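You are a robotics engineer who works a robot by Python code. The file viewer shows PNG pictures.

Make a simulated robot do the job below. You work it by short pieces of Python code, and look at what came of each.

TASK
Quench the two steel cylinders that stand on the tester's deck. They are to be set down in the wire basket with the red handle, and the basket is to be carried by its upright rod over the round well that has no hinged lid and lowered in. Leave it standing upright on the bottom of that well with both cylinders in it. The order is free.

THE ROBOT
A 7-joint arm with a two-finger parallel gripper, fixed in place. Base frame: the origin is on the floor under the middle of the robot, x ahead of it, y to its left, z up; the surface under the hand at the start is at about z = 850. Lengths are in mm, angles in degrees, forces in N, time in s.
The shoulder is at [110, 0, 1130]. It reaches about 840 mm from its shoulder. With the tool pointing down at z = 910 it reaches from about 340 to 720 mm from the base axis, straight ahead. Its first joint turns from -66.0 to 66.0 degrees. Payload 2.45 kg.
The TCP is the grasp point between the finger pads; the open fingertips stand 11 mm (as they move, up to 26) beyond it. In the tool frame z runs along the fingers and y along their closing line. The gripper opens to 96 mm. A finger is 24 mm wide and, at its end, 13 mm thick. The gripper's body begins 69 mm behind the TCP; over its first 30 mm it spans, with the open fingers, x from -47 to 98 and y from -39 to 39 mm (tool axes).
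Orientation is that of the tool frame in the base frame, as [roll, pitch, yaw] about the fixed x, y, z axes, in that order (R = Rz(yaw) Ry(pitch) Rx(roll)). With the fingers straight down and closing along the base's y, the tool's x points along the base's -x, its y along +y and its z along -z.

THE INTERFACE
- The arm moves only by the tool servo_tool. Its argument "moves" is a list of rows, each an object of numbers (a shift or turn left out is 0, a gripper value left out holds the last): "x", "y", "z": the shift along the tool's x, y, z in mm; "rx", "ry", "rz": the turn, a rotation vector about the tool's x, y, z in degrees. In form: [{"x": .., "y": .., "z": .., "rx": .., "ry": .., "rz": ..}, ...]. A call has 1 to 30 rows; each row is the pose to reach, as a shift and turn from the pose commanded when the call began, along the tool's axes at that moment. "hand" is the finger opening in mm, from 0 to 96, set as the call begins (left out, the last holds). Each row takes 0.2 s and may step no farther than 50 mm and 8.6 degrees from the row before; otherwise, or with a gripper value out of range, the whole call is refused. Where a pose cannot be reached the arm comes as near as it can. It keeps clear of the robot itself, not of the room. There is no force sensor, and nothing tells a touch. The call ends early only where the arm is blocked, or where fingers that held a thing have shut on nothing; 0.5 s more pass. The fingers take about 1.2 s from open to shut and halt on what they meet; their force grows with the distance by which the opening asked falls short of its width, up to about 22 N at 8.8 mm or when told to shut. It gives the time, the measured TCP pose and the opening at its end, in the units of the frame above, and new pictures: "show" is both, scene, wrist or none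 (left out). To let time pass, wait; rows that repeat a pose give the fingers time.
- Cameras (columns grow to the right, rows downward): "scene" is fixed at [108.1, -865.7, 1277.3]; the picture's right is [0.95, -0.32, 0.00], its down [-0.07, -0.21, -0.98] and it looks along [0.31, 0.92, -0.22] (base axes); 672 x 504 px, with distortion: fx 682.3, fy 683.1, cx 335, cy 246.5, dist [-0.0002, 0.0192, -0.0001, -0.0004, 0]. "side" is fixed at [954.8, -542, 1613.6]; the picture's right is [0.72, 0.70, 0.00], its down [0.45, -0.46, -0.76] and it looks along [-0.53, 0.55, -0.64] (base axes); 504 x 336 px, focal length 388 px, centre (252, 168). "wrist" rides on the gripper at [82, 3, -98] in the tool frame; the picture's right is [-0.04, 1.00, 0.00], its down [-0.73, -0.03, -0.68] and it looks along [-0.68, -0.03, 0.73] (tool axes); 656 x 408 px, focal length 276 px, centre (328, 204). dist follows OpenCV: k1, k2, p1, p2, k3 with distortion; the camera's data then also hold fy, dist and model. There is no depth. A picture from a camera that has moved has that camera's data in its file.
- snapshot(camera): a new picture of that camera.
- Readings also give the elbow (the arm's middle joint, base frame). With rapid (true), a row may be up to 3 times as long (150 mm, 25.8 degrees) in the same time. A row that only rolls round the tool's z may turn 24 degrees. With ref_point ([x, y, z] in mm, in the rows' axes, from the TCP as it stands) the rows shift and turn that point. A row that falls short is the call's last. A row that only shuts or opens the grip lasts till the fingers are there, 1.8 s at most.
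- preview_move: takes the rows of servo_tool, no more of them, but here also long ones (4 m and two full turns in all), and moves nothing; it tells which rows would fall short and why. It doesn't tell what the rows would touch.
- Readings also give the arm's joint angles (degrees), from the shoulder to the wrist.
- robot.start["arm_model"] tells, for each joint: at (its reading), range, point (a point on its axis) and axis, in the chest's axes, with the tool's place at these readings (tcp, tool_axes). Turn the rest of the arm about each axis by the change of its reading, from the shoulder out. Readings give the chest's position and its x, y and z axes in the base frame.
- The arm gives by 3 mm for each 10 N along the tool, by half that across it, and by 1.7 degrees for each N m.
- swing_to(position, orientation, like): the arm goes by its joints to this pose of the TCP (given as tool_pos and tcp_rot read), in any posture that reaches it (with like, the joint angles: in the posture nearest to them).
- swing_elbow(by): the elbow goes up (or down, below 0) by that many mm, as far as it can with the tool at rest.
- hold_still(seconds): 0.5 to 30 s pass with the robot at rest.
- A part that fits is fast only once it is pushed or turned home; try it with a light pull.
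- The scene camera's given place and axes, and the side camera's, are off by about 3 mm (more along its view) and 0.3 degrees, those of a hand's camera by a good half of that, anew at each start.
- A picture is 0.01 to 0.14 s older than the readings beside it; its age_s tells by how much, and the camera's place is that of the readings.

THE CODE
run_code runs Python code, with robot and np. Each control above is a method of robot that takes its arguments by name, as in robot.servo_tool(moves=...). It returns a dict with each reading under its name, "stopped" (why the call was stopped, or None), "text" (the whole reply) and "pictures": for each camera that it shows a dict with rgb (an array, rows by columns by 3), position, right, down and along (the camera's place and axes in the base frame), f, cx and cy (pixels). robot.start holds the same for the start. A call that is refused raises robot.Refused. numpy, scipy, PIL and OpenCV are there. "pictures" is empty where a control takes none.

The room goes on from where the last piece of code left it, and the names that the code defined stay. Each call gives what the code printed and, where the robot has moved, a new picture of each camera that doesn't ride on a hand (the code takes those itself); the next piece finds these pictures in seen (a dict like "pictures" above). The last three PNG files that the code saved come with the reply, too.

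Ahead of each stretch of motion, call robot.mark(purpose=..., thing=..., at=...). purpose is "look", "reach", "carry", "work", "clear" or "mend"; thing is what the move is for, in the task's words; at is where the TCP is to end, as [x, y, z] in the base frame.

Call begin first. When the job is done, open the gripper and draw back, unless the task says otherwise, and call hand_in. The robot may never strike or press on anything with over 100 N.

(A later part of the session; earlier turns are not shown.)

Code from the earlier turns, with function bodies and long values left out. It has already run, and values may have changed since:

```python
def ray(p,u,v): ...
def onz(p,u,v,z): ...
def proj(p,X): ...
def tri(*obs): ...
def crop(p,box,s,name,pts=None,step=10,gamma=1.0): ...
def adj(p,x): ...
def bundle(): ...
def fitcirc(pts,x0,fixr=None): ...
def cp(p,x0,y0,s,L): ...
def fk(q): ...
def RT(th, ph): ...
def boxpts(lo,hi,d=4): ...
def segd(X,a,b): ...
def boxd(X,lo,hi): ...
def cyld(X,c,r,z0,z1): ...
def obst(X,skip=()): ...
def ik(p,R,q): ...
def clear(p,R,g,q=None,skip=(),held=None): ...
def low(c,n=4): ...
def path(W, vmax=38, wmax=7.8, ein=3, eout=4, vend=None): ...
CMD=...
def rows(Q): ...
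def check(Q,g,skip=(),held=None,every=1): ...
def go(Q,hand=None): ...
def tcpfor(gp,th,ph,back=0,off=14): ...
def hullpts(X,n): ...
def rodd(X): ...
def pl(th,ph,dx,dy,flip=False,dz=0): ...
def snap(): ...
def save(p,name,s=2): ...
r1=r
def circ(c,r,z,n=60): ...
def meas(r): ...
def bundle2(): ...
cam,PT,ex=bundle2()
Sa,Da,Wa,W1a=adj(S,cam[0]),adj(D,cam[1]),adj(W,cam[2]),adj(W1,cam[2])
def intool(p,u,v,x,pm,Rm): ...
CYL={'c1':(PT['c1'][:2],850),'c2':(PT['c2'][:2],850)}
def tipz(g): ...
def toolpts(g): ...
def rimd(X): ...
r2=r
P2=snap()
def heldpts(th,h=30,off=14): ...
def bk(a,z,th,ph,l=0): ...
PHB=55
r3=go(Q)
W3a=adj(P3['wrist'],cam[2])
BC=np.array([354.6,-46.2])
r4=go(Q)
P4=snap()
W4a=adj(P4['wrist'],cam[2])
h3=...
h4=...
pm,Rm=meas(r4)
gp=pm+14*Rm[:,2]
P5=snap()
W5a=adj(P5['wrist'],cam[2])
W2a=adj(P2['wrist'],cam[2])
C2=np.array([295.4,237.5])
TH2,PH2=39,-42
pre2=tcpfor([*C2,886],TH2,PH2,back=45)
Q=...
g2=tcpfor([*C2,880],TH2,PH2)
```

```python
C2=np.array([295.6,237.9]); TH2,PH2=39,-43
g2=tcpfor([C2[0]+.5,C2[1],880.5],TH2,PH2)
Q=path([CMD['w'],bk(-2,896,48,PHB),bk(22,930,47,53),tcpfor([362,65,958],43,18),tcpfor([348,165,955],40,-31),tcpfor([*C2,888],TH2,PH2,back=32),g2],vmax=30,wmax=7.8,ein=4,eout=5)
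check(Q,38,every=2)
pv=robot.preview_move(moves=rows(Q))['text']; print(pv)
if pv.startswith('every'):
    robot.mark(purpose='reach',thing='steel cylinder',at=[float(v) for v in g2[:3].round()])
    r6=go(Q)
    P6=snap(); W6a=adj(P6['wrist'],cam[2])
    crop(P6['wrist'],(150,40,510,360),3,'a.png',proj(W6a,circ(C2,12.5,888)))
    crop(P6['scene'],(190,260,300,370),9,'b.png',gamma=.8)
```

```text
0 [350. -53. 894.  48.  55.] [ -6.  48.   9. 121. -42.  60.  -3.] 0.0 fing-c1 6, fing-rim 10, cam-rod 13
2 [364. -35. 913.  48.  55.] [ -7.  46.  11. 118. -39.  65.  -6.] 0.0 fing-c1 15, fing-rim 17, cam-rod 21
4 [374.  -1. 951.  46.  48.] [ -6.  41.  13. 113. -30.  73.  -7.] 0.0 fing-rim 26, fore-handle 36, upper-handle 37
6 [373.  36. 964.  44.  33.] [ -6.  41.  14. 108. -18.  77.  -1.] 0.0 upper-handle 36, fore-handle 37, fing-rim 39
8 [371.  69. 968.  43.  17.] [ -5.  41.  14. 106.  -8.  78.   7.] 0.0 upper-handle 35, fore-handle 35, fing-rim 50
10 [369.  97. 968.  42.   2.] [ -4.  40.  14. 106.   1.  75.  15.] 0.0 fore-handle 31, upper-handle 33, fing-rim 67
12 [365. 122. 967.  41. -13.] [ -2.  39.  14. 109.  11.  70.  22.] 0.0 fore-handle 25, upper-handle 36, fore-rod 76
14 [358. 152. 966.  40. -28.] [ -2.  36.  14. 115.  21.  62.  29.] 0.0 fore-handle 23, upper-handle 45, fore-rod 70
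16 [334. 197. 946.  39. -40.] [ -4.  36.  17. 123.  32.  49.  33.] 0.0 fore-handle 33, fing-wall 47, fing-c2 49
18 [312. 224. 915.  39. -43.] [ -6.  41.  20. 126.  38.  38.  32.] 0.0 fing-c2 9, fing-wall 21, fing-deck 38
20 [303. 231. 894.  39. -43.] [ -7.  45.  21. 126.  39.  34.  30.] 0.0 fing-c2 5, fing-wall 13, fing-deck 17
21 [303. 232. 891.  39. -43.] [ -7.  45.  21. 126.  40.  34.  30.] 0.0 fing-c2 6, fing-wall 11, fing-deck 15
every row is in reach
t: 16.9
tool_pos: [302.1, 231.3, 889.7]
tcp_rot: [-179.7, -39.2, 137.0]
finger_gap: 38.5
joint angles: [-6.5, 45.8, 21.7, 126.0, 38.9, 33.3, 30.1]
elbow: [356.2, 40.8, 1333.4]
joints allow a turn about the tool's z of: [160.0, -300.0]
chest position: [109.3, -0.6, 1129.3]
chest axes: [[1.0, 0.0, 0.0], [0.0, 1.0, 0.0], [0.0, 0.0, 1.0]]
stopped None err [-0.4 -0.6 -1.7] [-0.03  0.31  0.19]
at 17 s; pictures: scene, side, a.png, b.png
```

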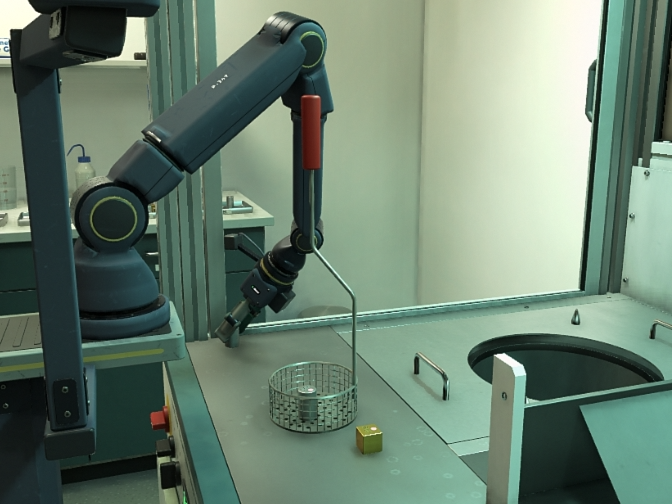

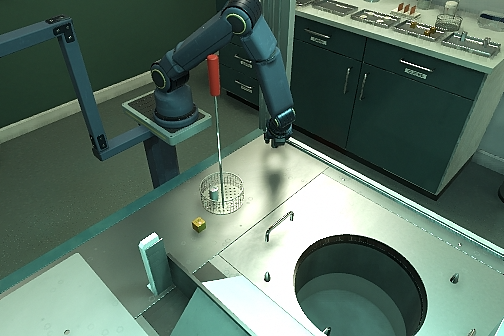

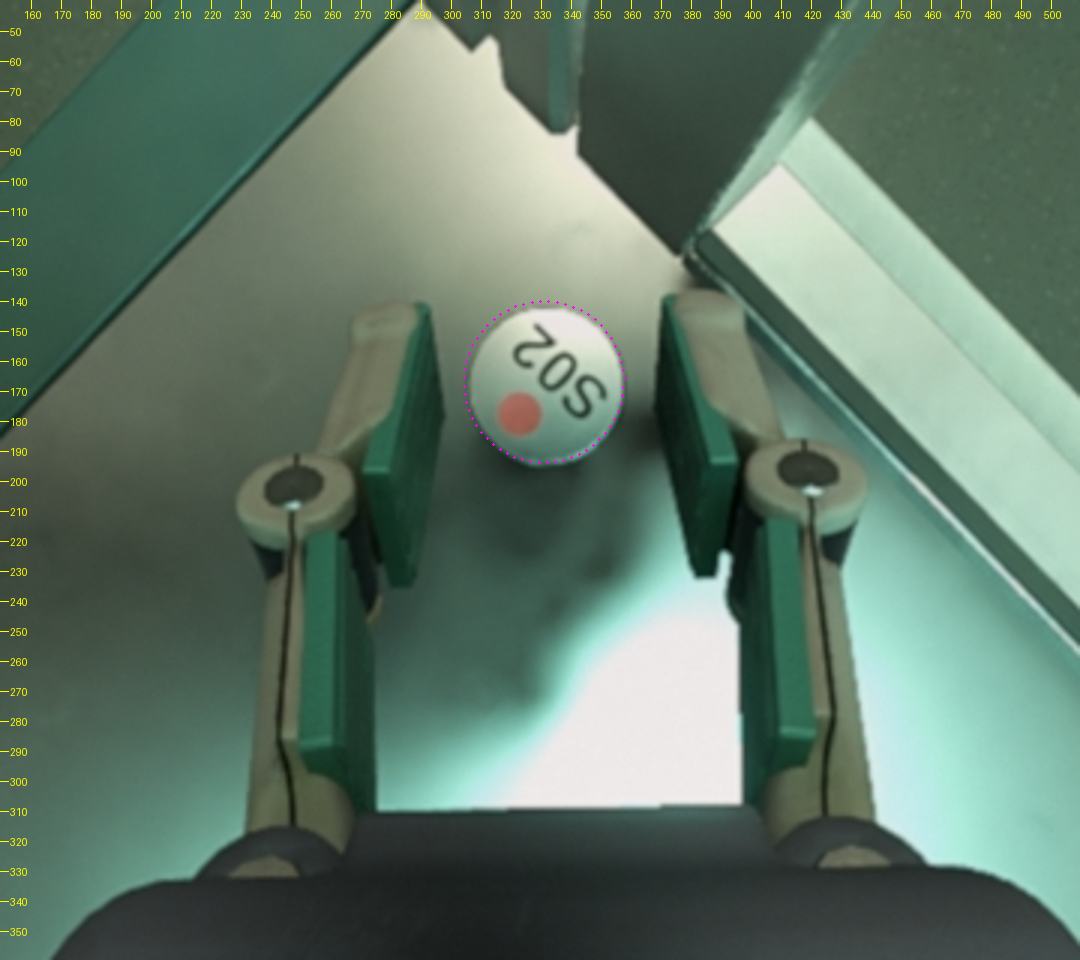

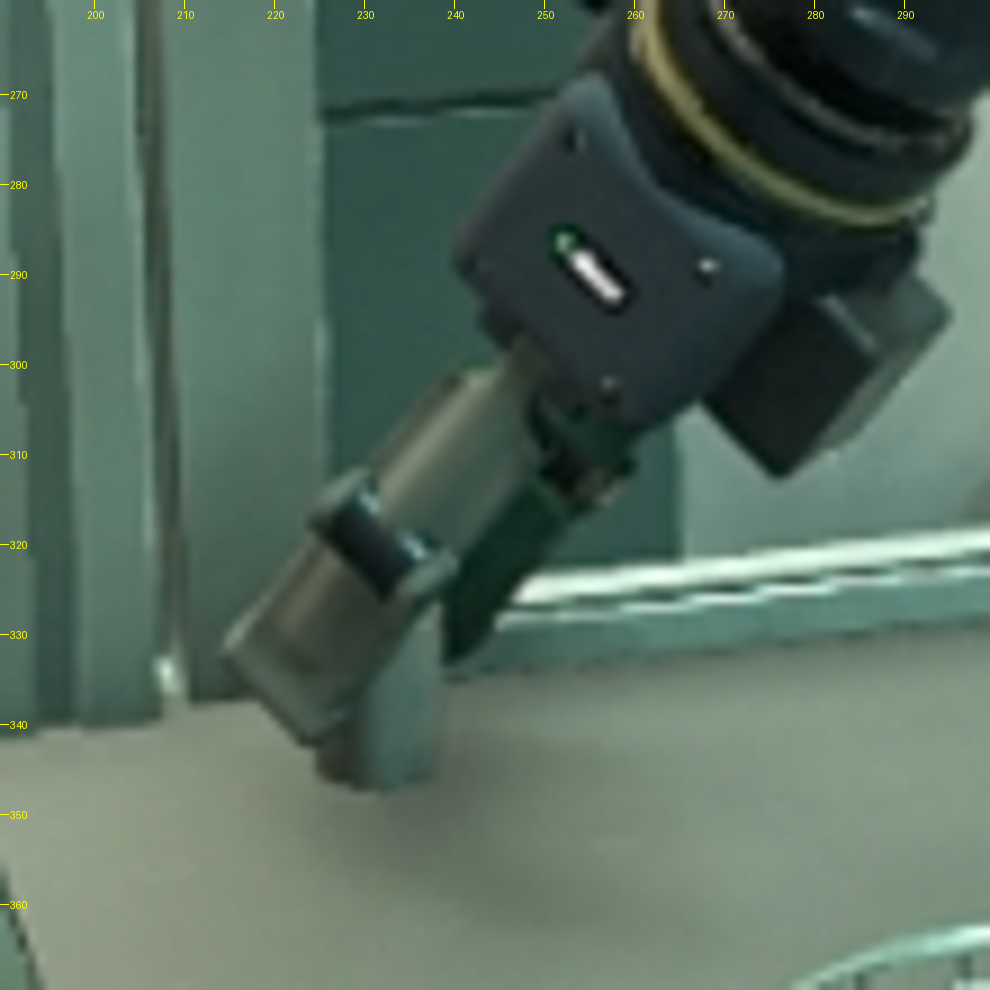

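```python
r7=go([CMD['w']],hand=0)
e=np.array([np.cos(np.radians(PHB)),np.sin(np.radians(PHB))]); n=np.array([-e[1],e[0]])
X=onz(W5a,150+548/3-.5,40+377/3-.5,892); print(X,(X[:2]-BC)@e,(X[:2]-BC)@n)
print('rim fit',fitcirc(cp(W5a,150,40,3,[(555,134),(147,535),(955,535),(270,245),(840,245),(230,785),(880,775)]),[355,-46,897,58.3]))
CYL['c1']=(X[:2],854); CYL.pop('c2',None)
Q=path([CMD['w'],tcpfor([303,227,912],39,-41),tcpfor([345,170,950],39,-15),tcpfor([378,70,952],39,30),bk(50,944,39,52),bk(25,928,39,PHB)],vmax=32,wmax=7.8,ein=3,eout=4)
Q2=path([Q[-1],bk(19,906,39,PHB),bk(7,891,39,PHB),bk(5.5,884.5,39,PHB)],vmax=13,ein=2,eout=4)
check(np.r_[Q,Q2],25,held=heldpts(39),skip=('deck',))
w=Q2[-1]; print(low(clear(w[:3],RT(*w[3:]),32,None,skip=('deck',))))
```

```text
t: 18.1
tool_pos: [302.1, 231.3, 889.7]
tcp_rot: [-179.7, -39.2, 137.0]
finger_gap: 24.7
joint angles: [-6.5, 45.8, 21.7, 126.0, 38.9, 33.3, 30.1]
elbow: [356.2, 40.8, 1333.4]
joints allow a turn about the tool's z of: [160.0, -300.0]
chest position: [109.3, -0.6, 1129.3]
chest axes: [[1.0, 0.0, 0.0], [0.0, 1.0, 0.0], [0.0, 0.0, 1.0]]
stopped None err [-0.4 -0.6 -1.7] [-0.03  0.31  0.19]
[341.80251624 -65.82844017 892.        ] -23.419012016555822 -0.7753257812062913
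rim fit (array([ 358.6,  -41.3, 1016.2,    0. ]), array([-0.,  0., -0., -0., -0.,  0., -0.]))
0 [303. 231. 897.  39. -43.] [ -6.  44.  22. 126.  39.  34.  31.] 0.0 fing-wall 17, held-wall 28, cam-wall 30
1 [306. 226. 913.  39. -42.] [ -6.  41.  21. 126.  37.  38.  32.] 0.0 fing-wall 22, held-wall 33, cam-wall 35
2 [316. 213. 934.  39. -38.] [ -6.  38.  19. 124.  33.  45.  33.] 0.0 fing-wall 36, fore-handle 42, upper-handle 49
3 [331. 198. 948.  39. -31.] [ -7.  37.  17. 119.  26.  53.  33.] 0.0 fore-handle 44, upper-handle 52, fing-wall 53
4 [343. 183. 957.  39. -23.] [ -7.  38.  16. 115.  20.  59.  31.] 0.0 fore-handle 46, upper-handle 51, fing-wall 68
5 [353. 169. 961.  39. -16.] [ -7.  39.  16. 111.  15.  64.  28.] 0.0 fore-handle 47, upper-handle 48, body-wall 84
6 [360. 154. 961.  39.  -8.] [ -7.  40.  15. 108.  10.  68.  24.] 0.0 upper-handle 45, fore-handle 47, fore-wall 95
7 [367. 139. 962.  39.  -0.] [ -8.  41.  15. 106.   5.  71.  20.] 0.0 upper-handle 43, fore-handle 48, fore-wall 92
8 [373. 125. 962.  39.   7.] [ -8.  41.  15. 105.   0.  73.  16.] 0.0 upper-handle 42, fore-handle 49, fore-wall 88
9 [378. 110. 963.  39.  15.] [ -8.  41.  15. 104.  -5.  75.  12.] 0.0 upper-handle 42, fore-handle 50, fing-rim 81
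10 [382.  94. 963.  39.  22.] [ -8.  41.  15. 104.  -9.  75.   7.] 0.0 upper-handle 43, fore-handle 51, fing-rim 69
11 [386.  75. 963.  39.  30.] [ -8.  41.  15. 106. -14.  75.   3.] 0.0 upper-handle 44, fore-handle 50, held-rim 52
12 [388.  54. 962.  39.  37.] [ -8.  40.  15. 108. -19.  74.  -2.] 0.0 held-rim 34, fing-rim 45, upper-handle 46
13 [390.  29. 960.  39.  45.] [ -7.  39.  15. 111. -25.  71.  -7.] 0.0 held-rim 20, fing-rim 36, fore-handle 44
14 [391.   4. 956.  39.  51.] [ -6.  38.  14. 114. -30.  68. -10.] 0.0 held-rim 16, fing-rim 30, fore-handle 37
15 [384. -11. 948.  39.  54.] [ -5.  37.  13. 118. -33.  64. -11.] 0.0 held-rim 12, fing-rim 24, cam-rod 27
16 [377. -17. 941.  39.  55.] [ -5.  37.  13. 120. -35.  62. -10.] 0.0 held-rim 17, cam-rod 18, fing-rim 23
17 [374. -19. 939.  39.  55.] [ -5.  37.  13. 121. -35.  62. -10.] 0.0 cam-rod 15, held-rim 20, held-c1 24
18 [374. -19. 935.  39.  55.] [ -5.  38.  12. 121. -35.  61. -10.] 0.0 cam-rod 15, held-rim 20, fing-rim 23
19 [373. -21. 926.  39.  55.] [ -5.  39.  12. 121. -36.  60.  -9.] 0.0 cam-rod 13, fing-rim 19, held-c1 21
20 [370. -24. 915.  39.  55.] [ -5.  41.  11. 121. -37.  58.  -8.] 0.0 cam-rod 9, fing-rim 16, held-c1 16
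21 [366. -30. 907.  39.  55.] [ -5.  42.  10. 122. -38.  56.  -7.] 0.0 cam-rod 5, held-c1 9, fing-c1 9
22 [364. -33. 901.  39.  55.] [ -5.  43.  10. 123. -39.  55.  -7.] 0.0 held-c1 5, fing-c1 6, cam-rod 8
23 [363. -34. 897.  39.  55.] [ -5.  43.  10. 123. -40.  54.  -6.] 0.0 held-c1 4, fing-c1 5, fing-rim 10
24 [363. -34. 895.  39.  55.] [ -5.  44.  10. 123. -40.  54.  -6.] 0.0 held-c1 4, fing-c1 5, fing-rim 9
fing-c1 7, fing-rim 8, cam-rod 12, fing-rod 25
at 18 s; pictures: scene, side
```

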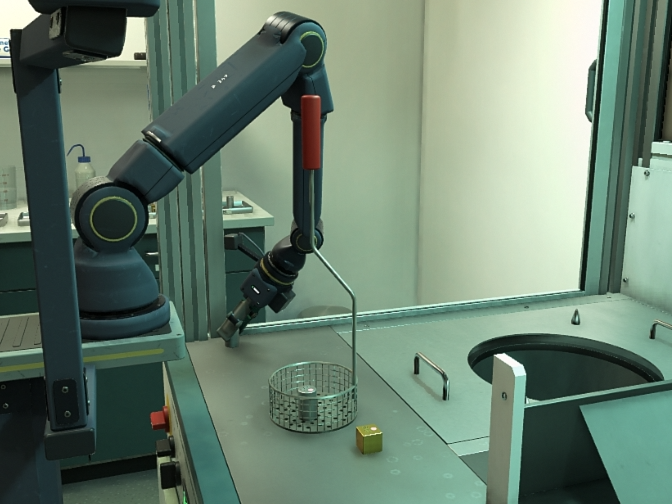

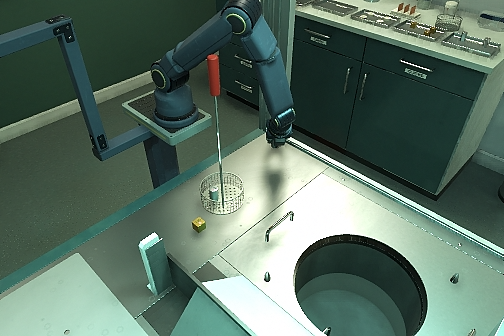

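```python
Q=path([CMD['w'],tcpfor([303,227,912],39,-41),tcpfor([345,170,950],39,-15),tcpfor([378,70,952],39,30),bk(48,945,39,52),bk(26,918,39,PHB)],vmax=32,wmax=7.8,ein=3,eout=4)
robot.mark(purpose='carry',thing='steel cylinder',at=[float(v) for v in bk(7,884.5,39,PHB)[:3].round()])
r8=go(Q)
P8=snap(); W8a=adj(P8['wrist'],cam[2])
crop(P8['wrist'],(150,0,510,320),4,'a.png',proj(W8a,np.r_[circ(BC,58.3,896.5,120),circ(CYL['c1'][0],12.5,892)]))
crop(P8['scene'],(250,200,450,450),4,'b.png',gamma=.8)
crop(P8['side'],(185,100,305,225),8,'c.png',gamma=.8)
Q2=path([CMD['w'],bk(24,903,39,PHB),bk(10,889.5,39,PHB),bk(7,884.5,39,PHB)],vmax=11,ein=2,eout=3)
check(Q2,25,held=heldpts(39),skip=('deck',))
```

```text
t: 22.1
tool_pos: [373.4, -18.2, 926.6]
tcp_rot: [179.9, -38.9, -125.2]
finger_gap: 24.7
joint angles: [-5.9, 39.4, 11.1, 120.4, -35.3, 59.6, -9.5]
elbow: [336.0, 29.9, 1360.0]
joints allow a turn about the tool's z of: [240.0, -190.0]
chest position: [109.3, -0.6, 1129.3]
chest axes: [[1.0, 0.0, 0.0], [0.0, 1.0, 0.0], [0.0, 0.0, 1.0]]
stopped None err [-1.2 -0.5 -2.3] [ 0.13  0.01 -0.26]
0 [375. -18. 926.  39.  55.] [ -6.  39.  11. 120. -35.  60.  -9.] 0.0 cam-rod 16, fing-rim 17, held-rim 19
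1 [374. -18. 919.  39.  55.] [ -6.  41.  11. 120. -36.  59.  -9.] 0.0 fing-rim 14, cam-rod 16, held-rim 19
2 [372. -21. 911.  39.  55.] [ -6.  42.  10. 120. -37.  57.  -8.] 0.0 fing-rim 11, cam-rod 14, fing-c1 20
3 [369. -26. 905.  39.  55.] [ -6.  42.  10. 121. -38.  56.  -8.] 0.0 cam-rod 10, fing-rim 12, fing-c1 13
4 [365. -31. 900.  39.  55.] [ -6.  43.   9. 122. -38.  55.  -7.] 0.0 fing-c1 8, held-c1 8, cam-rod 9
5 [364. -33. 897.  39.  55.] [ -6.  43.   9. 122. -39.  54.  -7.] 0.0 held-c1 6, fing-c1 6, fing-rim 9
6 [364. -33. 895.  39.  55.] [ -6.  44.   9. 122. -39.  54.  -7.] 0.0 held-c1 5, fing-c1 6, fing-rim 8
at 22 s; pictures: scene, side, a.png, b.png, c.png
```

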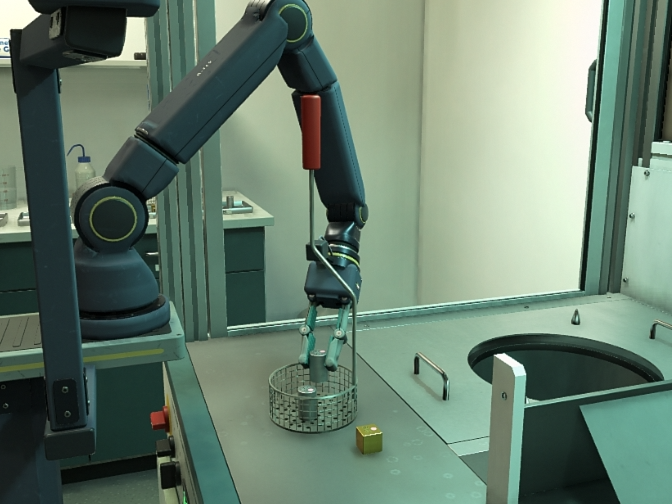

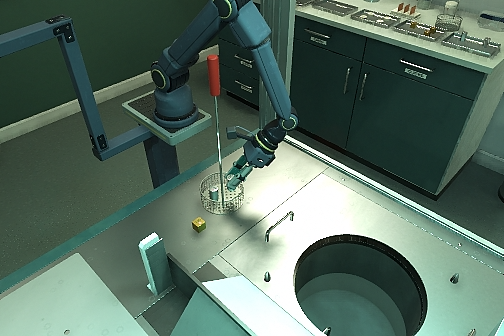

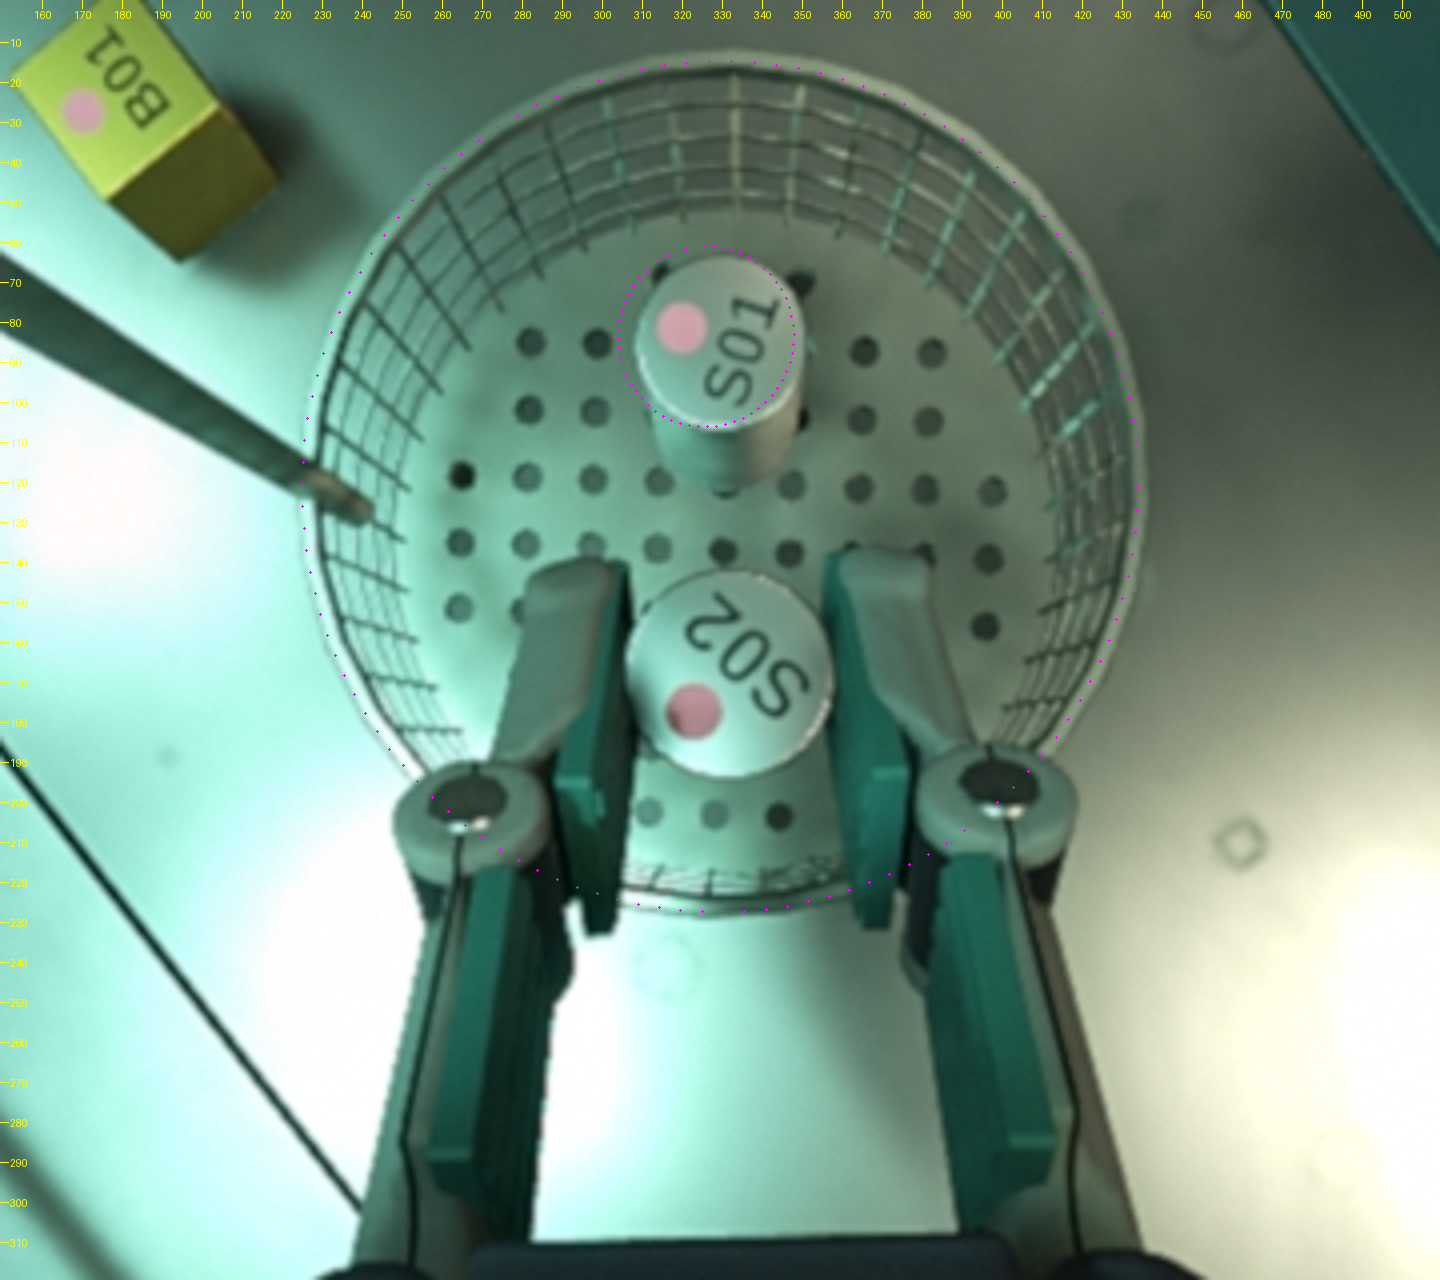

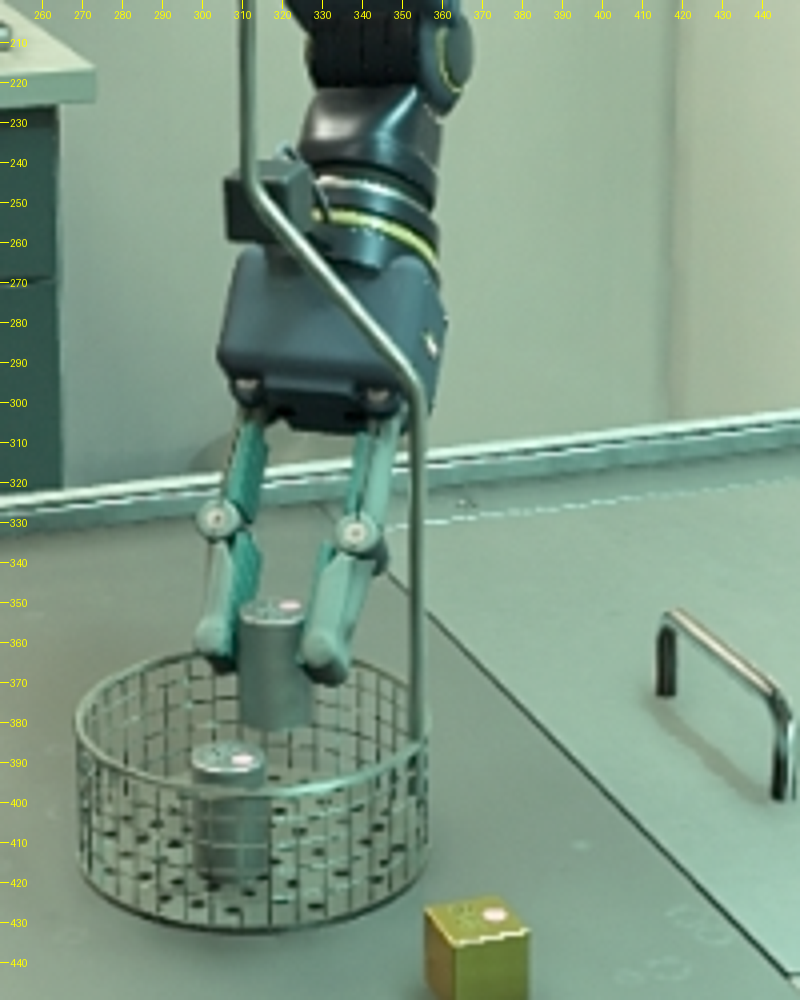

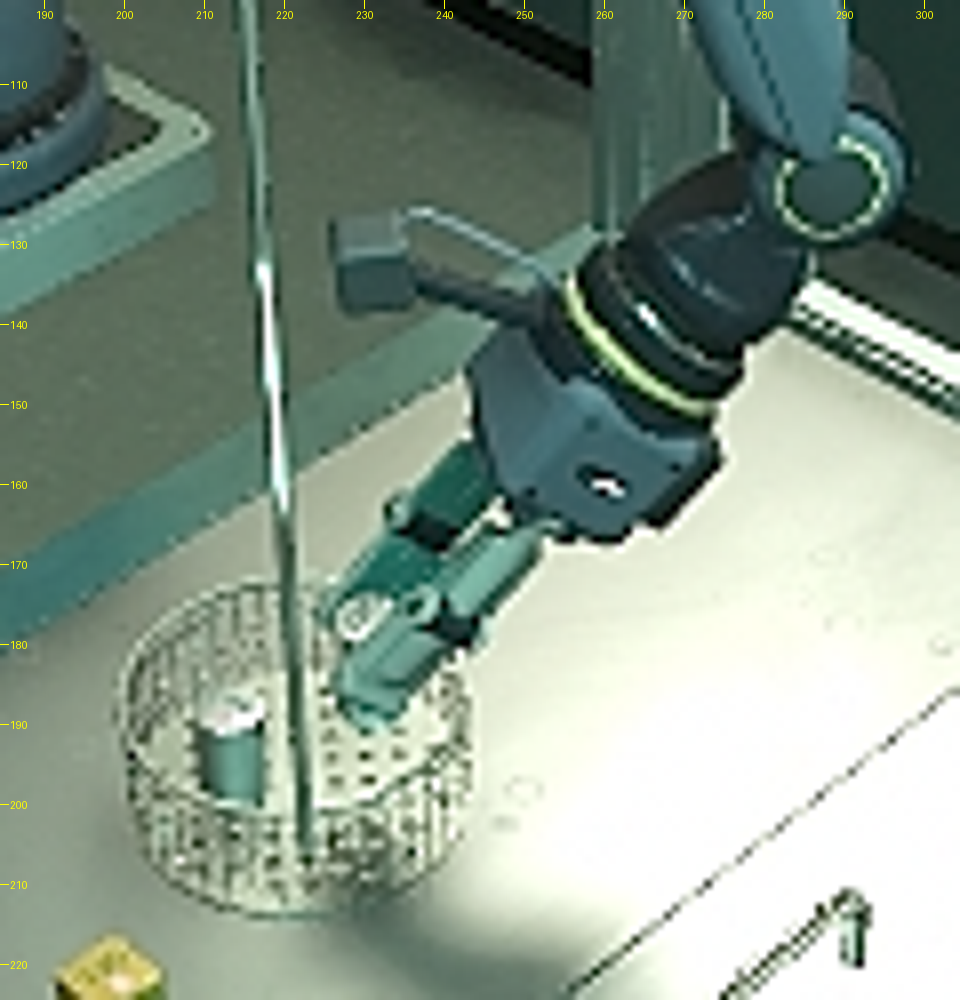

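```python
r9=go(Q2)
P9=snap(); W9a=adj(P9['wrist'],cam[2])
print(fk(np.array(r7['joint angles']))[0],fk(np.array(r9['joint angles']))[0])
crop(P9['wrist'],(150,0,510,320),3,'a.png')
crop(P9['scene'],(260,330,370,440),9,'b.png',gamma=.8)
crop(P9['side'],(185,100,305,225),8,'c.png',gamma=.8)
```

```text
t: 23.5
tool_pos: [362.3, -34.6, 894.8]
tcp_rot: [180.0, -38.9, -125.3]
finger_gap: 24.7
joint angles: [-5.7, 43.8, 8.5, 122.5, -39.0, 53.4, -6.6]
elbow: [352.1, 28.8, 1347.0]
joints allow a turn about the tool's z of: [250.0, -190.0]
chest position: [109.3, -0.6, 1129.3]
chest axes: [[1.0, 0.0, 0.0], [0.0, 1.0, 0.0], [0.0, 0.0, 1.0]]
stopped None err [-1.4 -1.4 -0.6] [ 0.08 -0.06 -0.3 ]
[301.08255072 231.42715078 890.11766824] [363.01309753 -35.00045019 894.05332901]
at 24 s; pictures: scene, side, a.png, b.png, c.png
```

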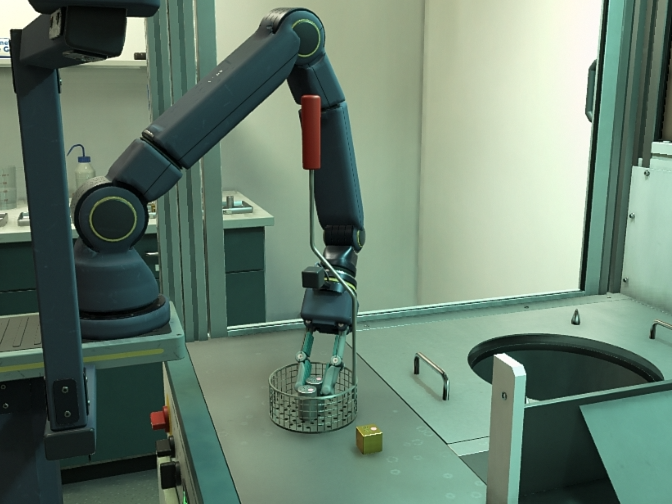

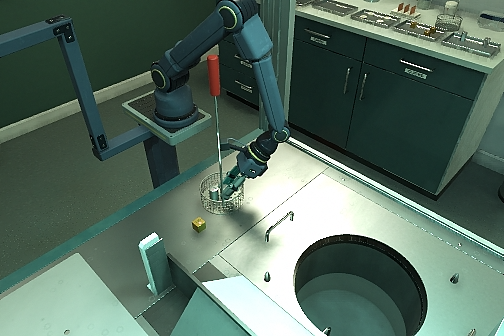

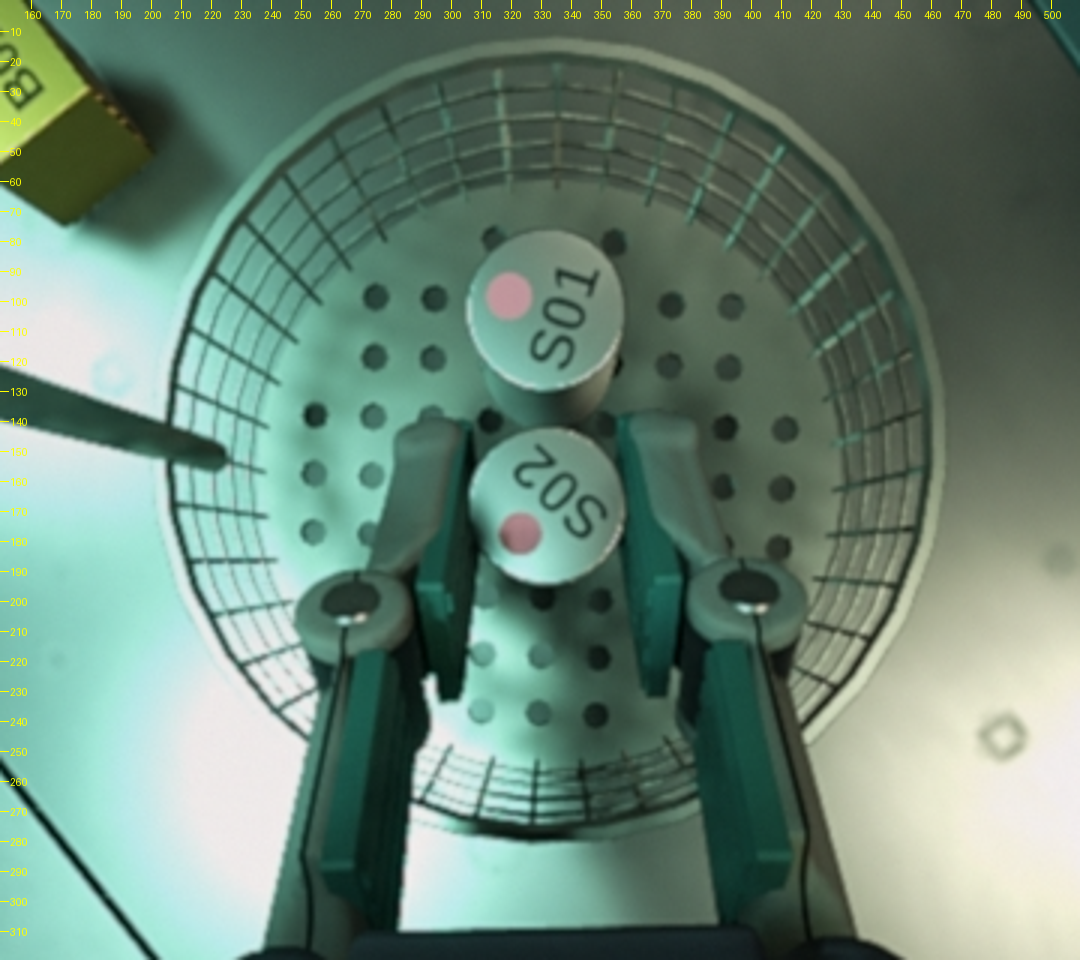

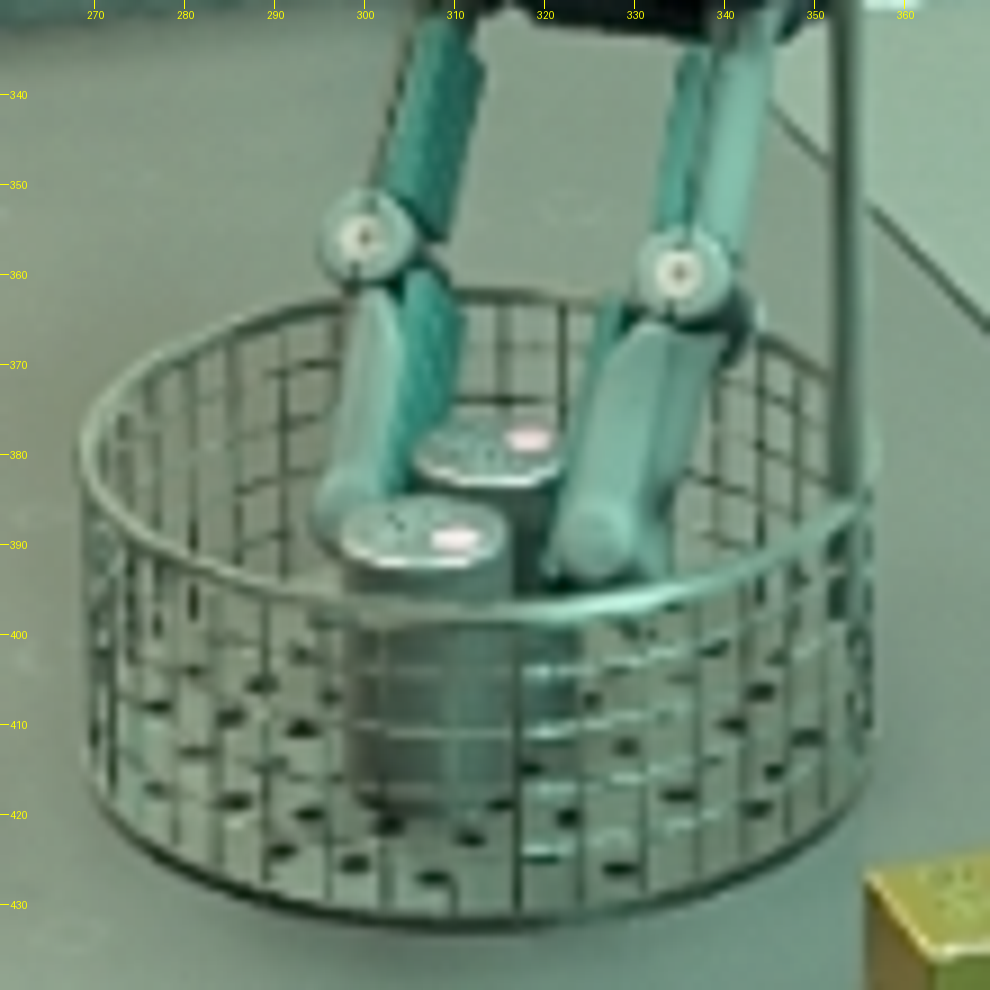

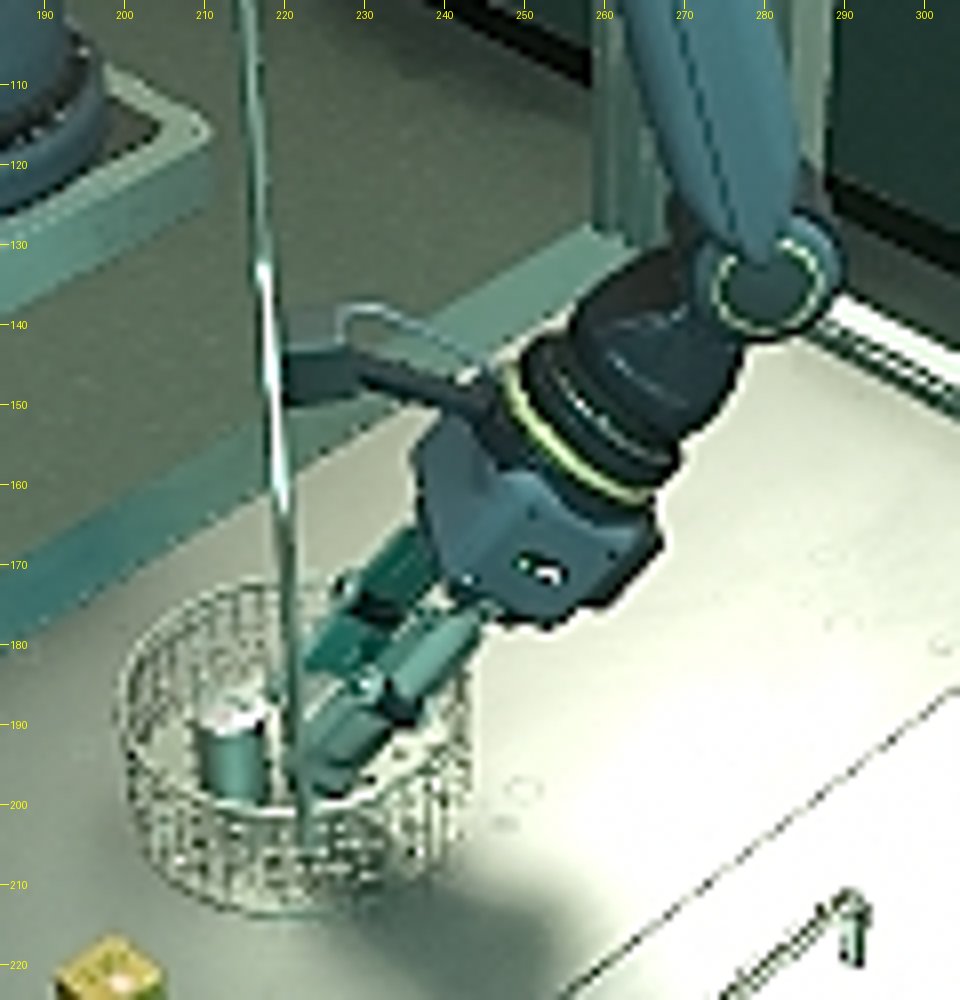

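```python
robot.mark(purpose='clear',thing='steel cylinder',at=[float(v) for v in CMD['p'].round()])
r10=go([CMD['w']],hand=34)
P10=snap(); crop(P10['wrist'],(150,0,510,320),2,'a.png')
CYL['c2']=(BC+6*e,854)
HC=np.array([354.8,-46.3]); WC=np.array([770.,-18.])
def sim(Q,q):
    qs=[];es=[]
    for w in Q:
        q,er=ik(w[:3],RT(*w[3:]),q); qs.append(q); es.append(er)
    return np.array(qs),np.array(es)
for th,p1,p2 in [(55,100,160),(55,120,160),(65,90,150),(65,110,150),(65,110,140),(75,90,135),(75,100,145),(85,90,130),(85,90,140)]:
    A=path([CMD['w'],bk(24,908,39,PHB),bk(50,970,43,60),bk(75,1130,(th+50)/2,(p1+70)/2),tcpfor([*HC,1226],th,p1,back=55,off=10),tcpfor([*HC,1228],th,p1,off=10)])
    B=path([A[-1],tcpfor([HC[0]+10,HC[1],1280],th,p1,off=10),tcpfor([560,-30,1288],th,(p1+p2)/2,off=10),tcpfor([*WC,1275],th,p2,off=10),tcpfor([*WC,992],th,p2,off=10)])
    qa,ea=sim(A,CMD['q']); qb,eb=sim(B,qa[-1]); qq=np.r_[qa,qb]
    el=np.array([fk(q)[2][[3,5]] for q in qq])
    print(th,p1,p2,'err',max(ea.max(),eb.max()).round(1),'grasp',qa[-1].round(),'end',qb[-1].round(),'\n   min',qq.min(0).round(),'max',qq.max(0).round(),'step',np.abs(np.diff(qq,axis=0)).max().round(),'elbow/wrist max y,z',el.max(0)[:,1:].round().ravel())
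```

```text
t: 24.5
tool_pos: [364.0, -34.6, 894.2]
tcp_rot: [-180.0, -39.0, -124.9]
finger_gap: 34.1
joint angles: [-5.9, 43.9, 8.5, 122.7, -39.4, 53.1, -6.5]
elbow: [352.9, 27.7, 1341.8]
joints allow a turn about the tool's z of: [250.0, -190.0]
chest position: [109.3, -0.6, 1129.3]
chest axes: [[1.0, 0.0, 0.0], [0.0, 1.0, 0.0], [0.0, 0.0, 1.0]]
stopped None err [ 0.3 -1.4 -1.2] [-0.  -0.   0.1]
55 100 160 err 0.0 grasp [-13. -11.  17. 124. -48.  91. -60.] end [ -18.   51.  -19.   87. -114.   13.  -38.] 
   min [ -21.  -12.  -25.   66. -114.    8. -129.] max [  3.  51.  24. 124. -33. 101.  -7.] step 19.0 elbow/wrist max y,z [  82. 1453.  211. 1418.]
55 120 160 err 0.0 grasp [-19. -23.  13. 133. -51.  78. -74.] end [-35.  61. -49.  87. -54.  -7. -79.] 
   min [ -35.  -24.  -49.   65.  -60.   -7. -134.] max [ -4.  61.  26. 133. -33.  91.  -7.] step 12.0 elbow/wrist max y,z [ 150. 1453.  211. 1418.]
65 90 150 err 0.0 grasp [-15.  -1.  18. 122. -51. 102. -48.] end [  -8.   54.    4.   86. -115.   41.  -42.] 
   min [ -21.   -3.    4.   70. -115.   39. -100.] max [ -1.  54.  22. 122. -33. 111.  -7.] step 9.0 elbow/wrist max y,z [  54. 1453.  223. 1384.]
65 110 150 err 0.0 grasp [-19. -13.  18. 133. -57.  89. -57.] end [ -13.   54.   -4.   86. -113.   37.  -39.] 
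   min [ -23.  -15.   -4.   71. -113.   35. -101.] max [ -5.  54.  26. 133. -33. 100.  -7.] step 10.0 elbow/wrist max y,z [  59. 1453.  224. 1384.]
65 110 140 err 0.0 grasp [-19. -13.  18. 133. -57.  89. -57.] end [-14.  57.  -1.  78. -96.  46. -50.] 
   min [-23. -15.  -1.  61. -96.  46. -98.] max [ -6.  57.  26. 133. -33. 100.  -7.] step 9.0 elbow/wrist max y,z [  66. 1453.  224. 1384.]
75 90 135 err 0.3 grasp [-18.   4.  18. 124. -56. 107. -41.] end [ -11.   64.    7.   74. -106.   63.  -45.] 
   min [ -24.    1.    7.   64. -106.   55.  -84.] max [ -6.  64.  21. 124. -33. 115.  -7.] step 8.0 elbow/wrist max y,z [  61. 1451.  237. 1347.]
75 100 145 err 0.0 grasp [-20.  -2.  19. 130. -59. 101. -44.] end [ -10.   59.    5.   84. -119.   56.  -36.] 
   min [ -25.   -5.    5.   75. -119.   50.  -82.] max [ -6.  59.  24. 130. -33. 111.  -7.] step 8.0 elbow/wrist max y,z [  60. 1453.  238. 1347.]
85 90 130 err 6.5 grasp [-36.   9.   1. 127. -59. 110. -36.] end [-20.  71.  -6.  66. -99.  67. -41.] 
   min [-39.   5.  -6.  63. -99.  55. -75.] max [ -6.  71.  19. 127. -33. 115.  -7.] step 14.0 elbow/wrist max y,z [ 103. 1448.  246. 1308.]
85 90 140 err 6.5 grasp [-36.   9.   1. 127. -59. 110. -36.] end [ -19.   66.   -6.   78. -113.   62.  -30.] 
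   min [ -39.    5.   -6.   75. -113.   54.  -68.] max [ -6.  66.  19. 127. -33. 115.  -7.] step 14.0 elbow/wrist max y,z [  94. 1448.  246. 1308.]
at 25 s; pictures: scene, side, a.png
```

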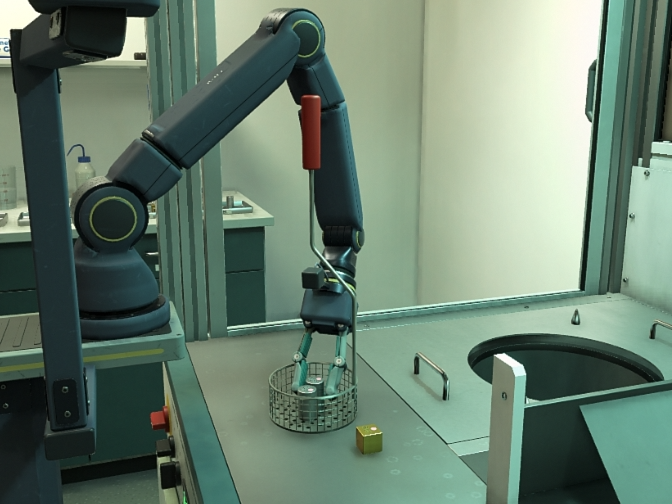

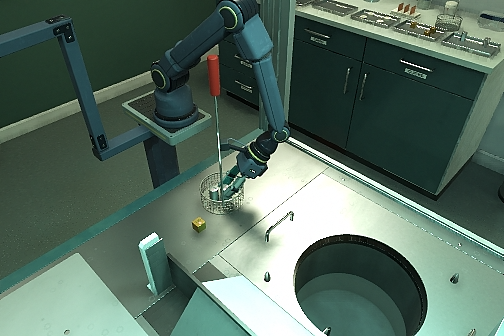

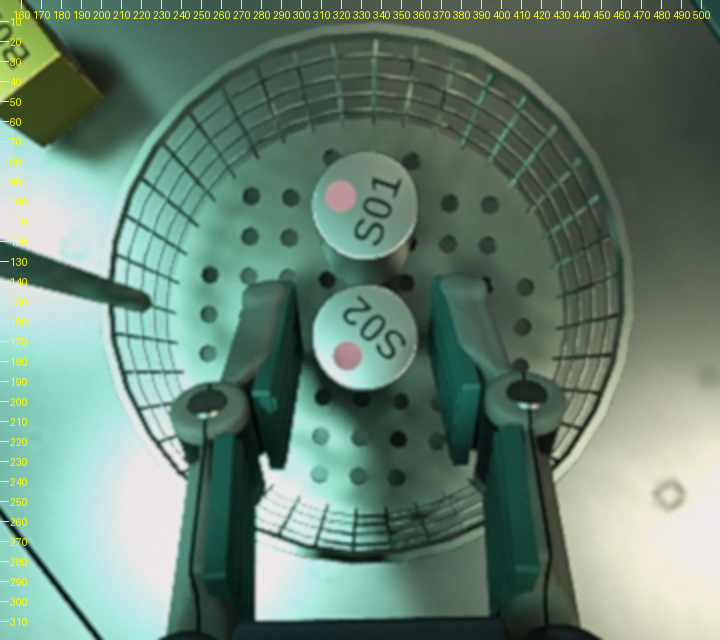

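```python
THH,PA,PB=60,100,140
Qc=path([CMD['w'],bk(22,903,39,PHB),bk(42,945,41,57)],vmax=24,ein=3,eout=2)
gh=tcpfor([*HC,1226],THH,PA,off=8)
Qr=path([Qc[-1],bk(62,1060,50,76),bk(58,1185,59,97),tcpfor([*HC,1212],THH,PA,back=26,off=8),gh],vmax=36,wmax=7,ein=2,eout=5)
check(Qc,34,skip=('deck',)); check(Qr,60,skip=('deck',))
B=path([gh,tcpfor([HC[0]+10,HC[1],1278],THH,PA,off=8),tcpfor([560,-30,1286],THH,(PA+PB)/2,off=8),tcpfor([*WC,1265],THH,PB,off=8),tcpfor([*WC,990],THH,PB,off=8)])
qq,ee=sim(np.r_[Qc,Qr,B],CMD['q']); print(qq[::3].round(),ee.max())
allq=np.r_[Qc,Qr,B]
print(robot.preview_move(moves=rows(np.r_[allq[::2],allq[-1:]]))['text'])
```

```text
0 [365. -31. 898.  39.  55.] [ -6.  43.   9. 122. -38.  54.  -7.] 0.0 fing-c2 4, fing-rim 7, cam-rod 10
1 [369. -26. 906.  39.  55.] [ -6.  42.  10. 121. -37.  56.  -8.] 0.0 fing-c2 4, cam-rod 10, fing-rim 10
2 [374. -18. 920.  39.  55.] [ -6.  41.  11. 120. -36.  59.  -9.] 0.0 fing-rim 11, fing-c2 12, cam-rod 17
3 [379. -10. 938.  40.  56.] [ -7.  39.  12. 119. -34.  63. -10.] 0.0 fing-rim 16, cam-rod 27, fing-c2 29
4 [382.  -5. 951.  41.  57.] [ -8.  37.  12. 118. -34.  66. -11.] 0.0 fing-rim 26, cam-rod 35, fing-rod 38
5 [382.  -3. 956.  41.  57.] [ -8.  37.  13. 118. -34.  67. -12.] 0.0 fing-rim 30, cam-rod 38, fing-rod 39
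0 [382.   0. 965.  42.  59.] [ -9.  36.  13. 118. -34.  68. -12.] 0.0 fing-rod 39, fing-rim 42, cam-rod 43
1 [381.   9. 991.  44.  63.] [-11.  33.  15. 118. -34.  73. -14.] 0.0 fing-rod 49, cam-rod 55, cam-handle 59
2 [ 378.   19. 1023.   46.   68.] [-13.  29.  16. 118. -35.  79. -17.] 0.0 fing-rod 58, cam-handle 62, fore-wall 66
3 [ 374.   24. 1056.   49.   74.] [-15.  24.  18. 118. -36.  84. -20.] 0.0 fore-wall 49, fing-rod 55, wrist-wall 56
4 [ 369.   24. 1090.   52.   80.] [-17.  19.  20. 120. -38.  88. -24.] 0.0 fore-wall 39, wrist-wall 45, fing-rod 53
5 [ 361.   24. 1122.   54.   86.] [-18.  14.  21. 121. -40.  92. -29.] 0.0 fore-wall 31, wrist-wall 37, fing-rod 52
6 [ 352.   24. 1155.   57.   92.] [-19.   8.  23. 123. -42.  95. -34.] 0.0 fore-wall 25, wrist-wall 32, fing-handle 50
7 [ 346.   23. 1188.   59.   97.] [-20.   3.  24. 123. -44.  98. -40.] 0.0 fore-wall 22, wrist-wall 29, fing-handle 43
8 [ 347.   10. 1214.   60.   99.] [-19.  -2.  23. 123. -46.  98. -47.] 0.0 fing-handle 31, fore-wall 34, wrist-wall 41
9 [ 349.  -10. 1227.   60.  100.] [-17.  -6.  21. 124. -48.  97. -52.] 0.0 fing-handle 20, fing-rod 43, fore-wall 53
10 [ 351.  -26. 1230.   60.  100.] [-16.  -8.  20. 125. -50.  94. -54.] 0.0 fing-handle 18, fing-rod 39, body-handle 63
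11 [ 353.  -36. 1230.   60.  100.] [-15.  -9.  18. 126. -51.  93. -55.] 0.0 fing-handle 18, fing-rod 39, body-handle 54
12 [ 354.  -39. 1230.   60.  100.] [-15.  -9.  18. 126. -51.  92. -56.] 0.0 fing-handle 18, fing-rod 39, body-handle 51
[[ -6.  43.   9. 122. -38.  54.  -7.]
 [ -7.  39.  12. 119. -34.  63. -10.]
 [ -9.  36.  13. 118. -34.  68. -12.]
 [-15.  24.  18. 118. -36.  84. -20.]
 [-19.   8.  23. 123. -42.  95. -34.]
 [-17.  -6.  21. 124. -48.  97. -52.]
 [-15.  -9.  18. 126. -51.  92. -56.]
 [-14.  -9.  17. 116. -53.  97. -66.]
 [-12.   2.  14. 103. -61.  86. -74.]
 [-10.  15.  13.  88. -65.  74. -85.]
 [ -6.  30.  13.  68. -66.  64. -98.]
 [ -5.  40.  12.  63. -69.  55. -97.]
 [ -8.  46.   6.  74. -80.  48. -77.]
 [-11.  55.   2.  76. -89.  44. -61.]] 0.027497709782529137
every row is in reach
at 25 s; pictures: scene, side
```

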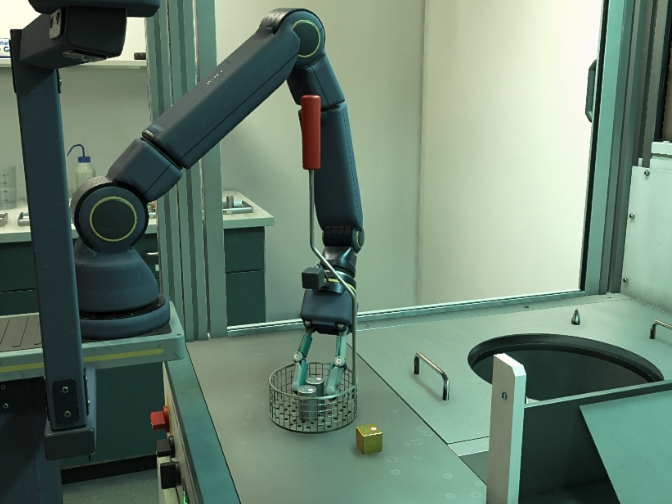

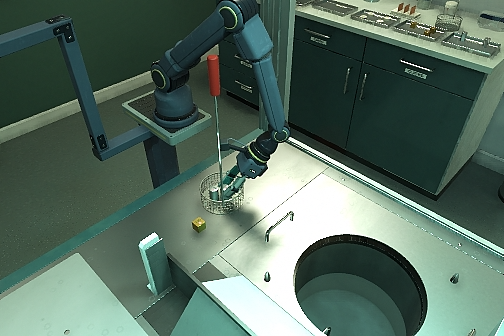

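```python
robot.mark(purpose='clear',thing='steel cylinder',at=[float(v) for v in Qc[-1][:3].round()])
r=go(Qc)
Qr=path([CMD['w'],bk(50,1060,50,76),bk(42,1180,59,97),tcpfor([*HC,1210],THH,PA,back=20,off=8),gh],vmax=36,wmax=7,ein=2,eout=5)
robot.mark(purpose='reach',thing='wire basket with the red handle',at=[float(v) for v in gh[:3].round()])
r11=go(Qr,hand=56)
P11=snap(); W11a=adj(P11['wrist'],cam[2])
crop(P11['wrist'],(150,0,510,380),3,'a.png',proj(W11a,np.r_[circ(HC,11,1268),circ(HC,11,1180),circ(BC,58.3,896.5)]))
crop(P11['scene'],(240,0,420,200),5,'b.png',gamma=.8)
```

```text
t: 26.2
tool_pos: [381.2, -4.6, 955.1]
tcp_rot: [179.8, -41.0, -122.7]
finger_gap: 34.1
joint angles: [-8.1, 36.7, 12.4, 118.0, -33.6, 66.2, -11.8]
elbow: [321.5, 36.0, 1373.0]
joints allow a turn about the tool's z of: [230.0, -190.0]
chest position: [109.3, -0.6, 1129.3]
chest axes: [[1.0, 0.0, 0.0], [0.0, 1.0, 0.0], [0.0, 0.0, 1.0]]
stopped None err [-1.3 -1.3 -0.5] [0.08 0.13 0.17]
t: 28.9
tool_pos: [354.0, -40.1, 1228.4]
tcp_rot: [179.8, -60.0, -79.8]
finger_gap: 56.1
joint angles: [-15.3, -8.8, 17.2, 126.5, -51.1, 92.2, -55.7]
elbow: [84.9, 3.9, 1454.5]
joints allow a turn about the tool's z of: [230.0, -110.0]
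chest position: [109.3, -0.6, 1129.3]
chest axes: [[1.0, 0.0, 0.0], [0.0, 1.0, 0.0], [0.0, 0.0, 1.0]]
stopped None err [ 0.4 -0.6 -1.6] [-0.02  0.1   0.03]
at 29 s; pictures: scene, side, a.png, b.png
```

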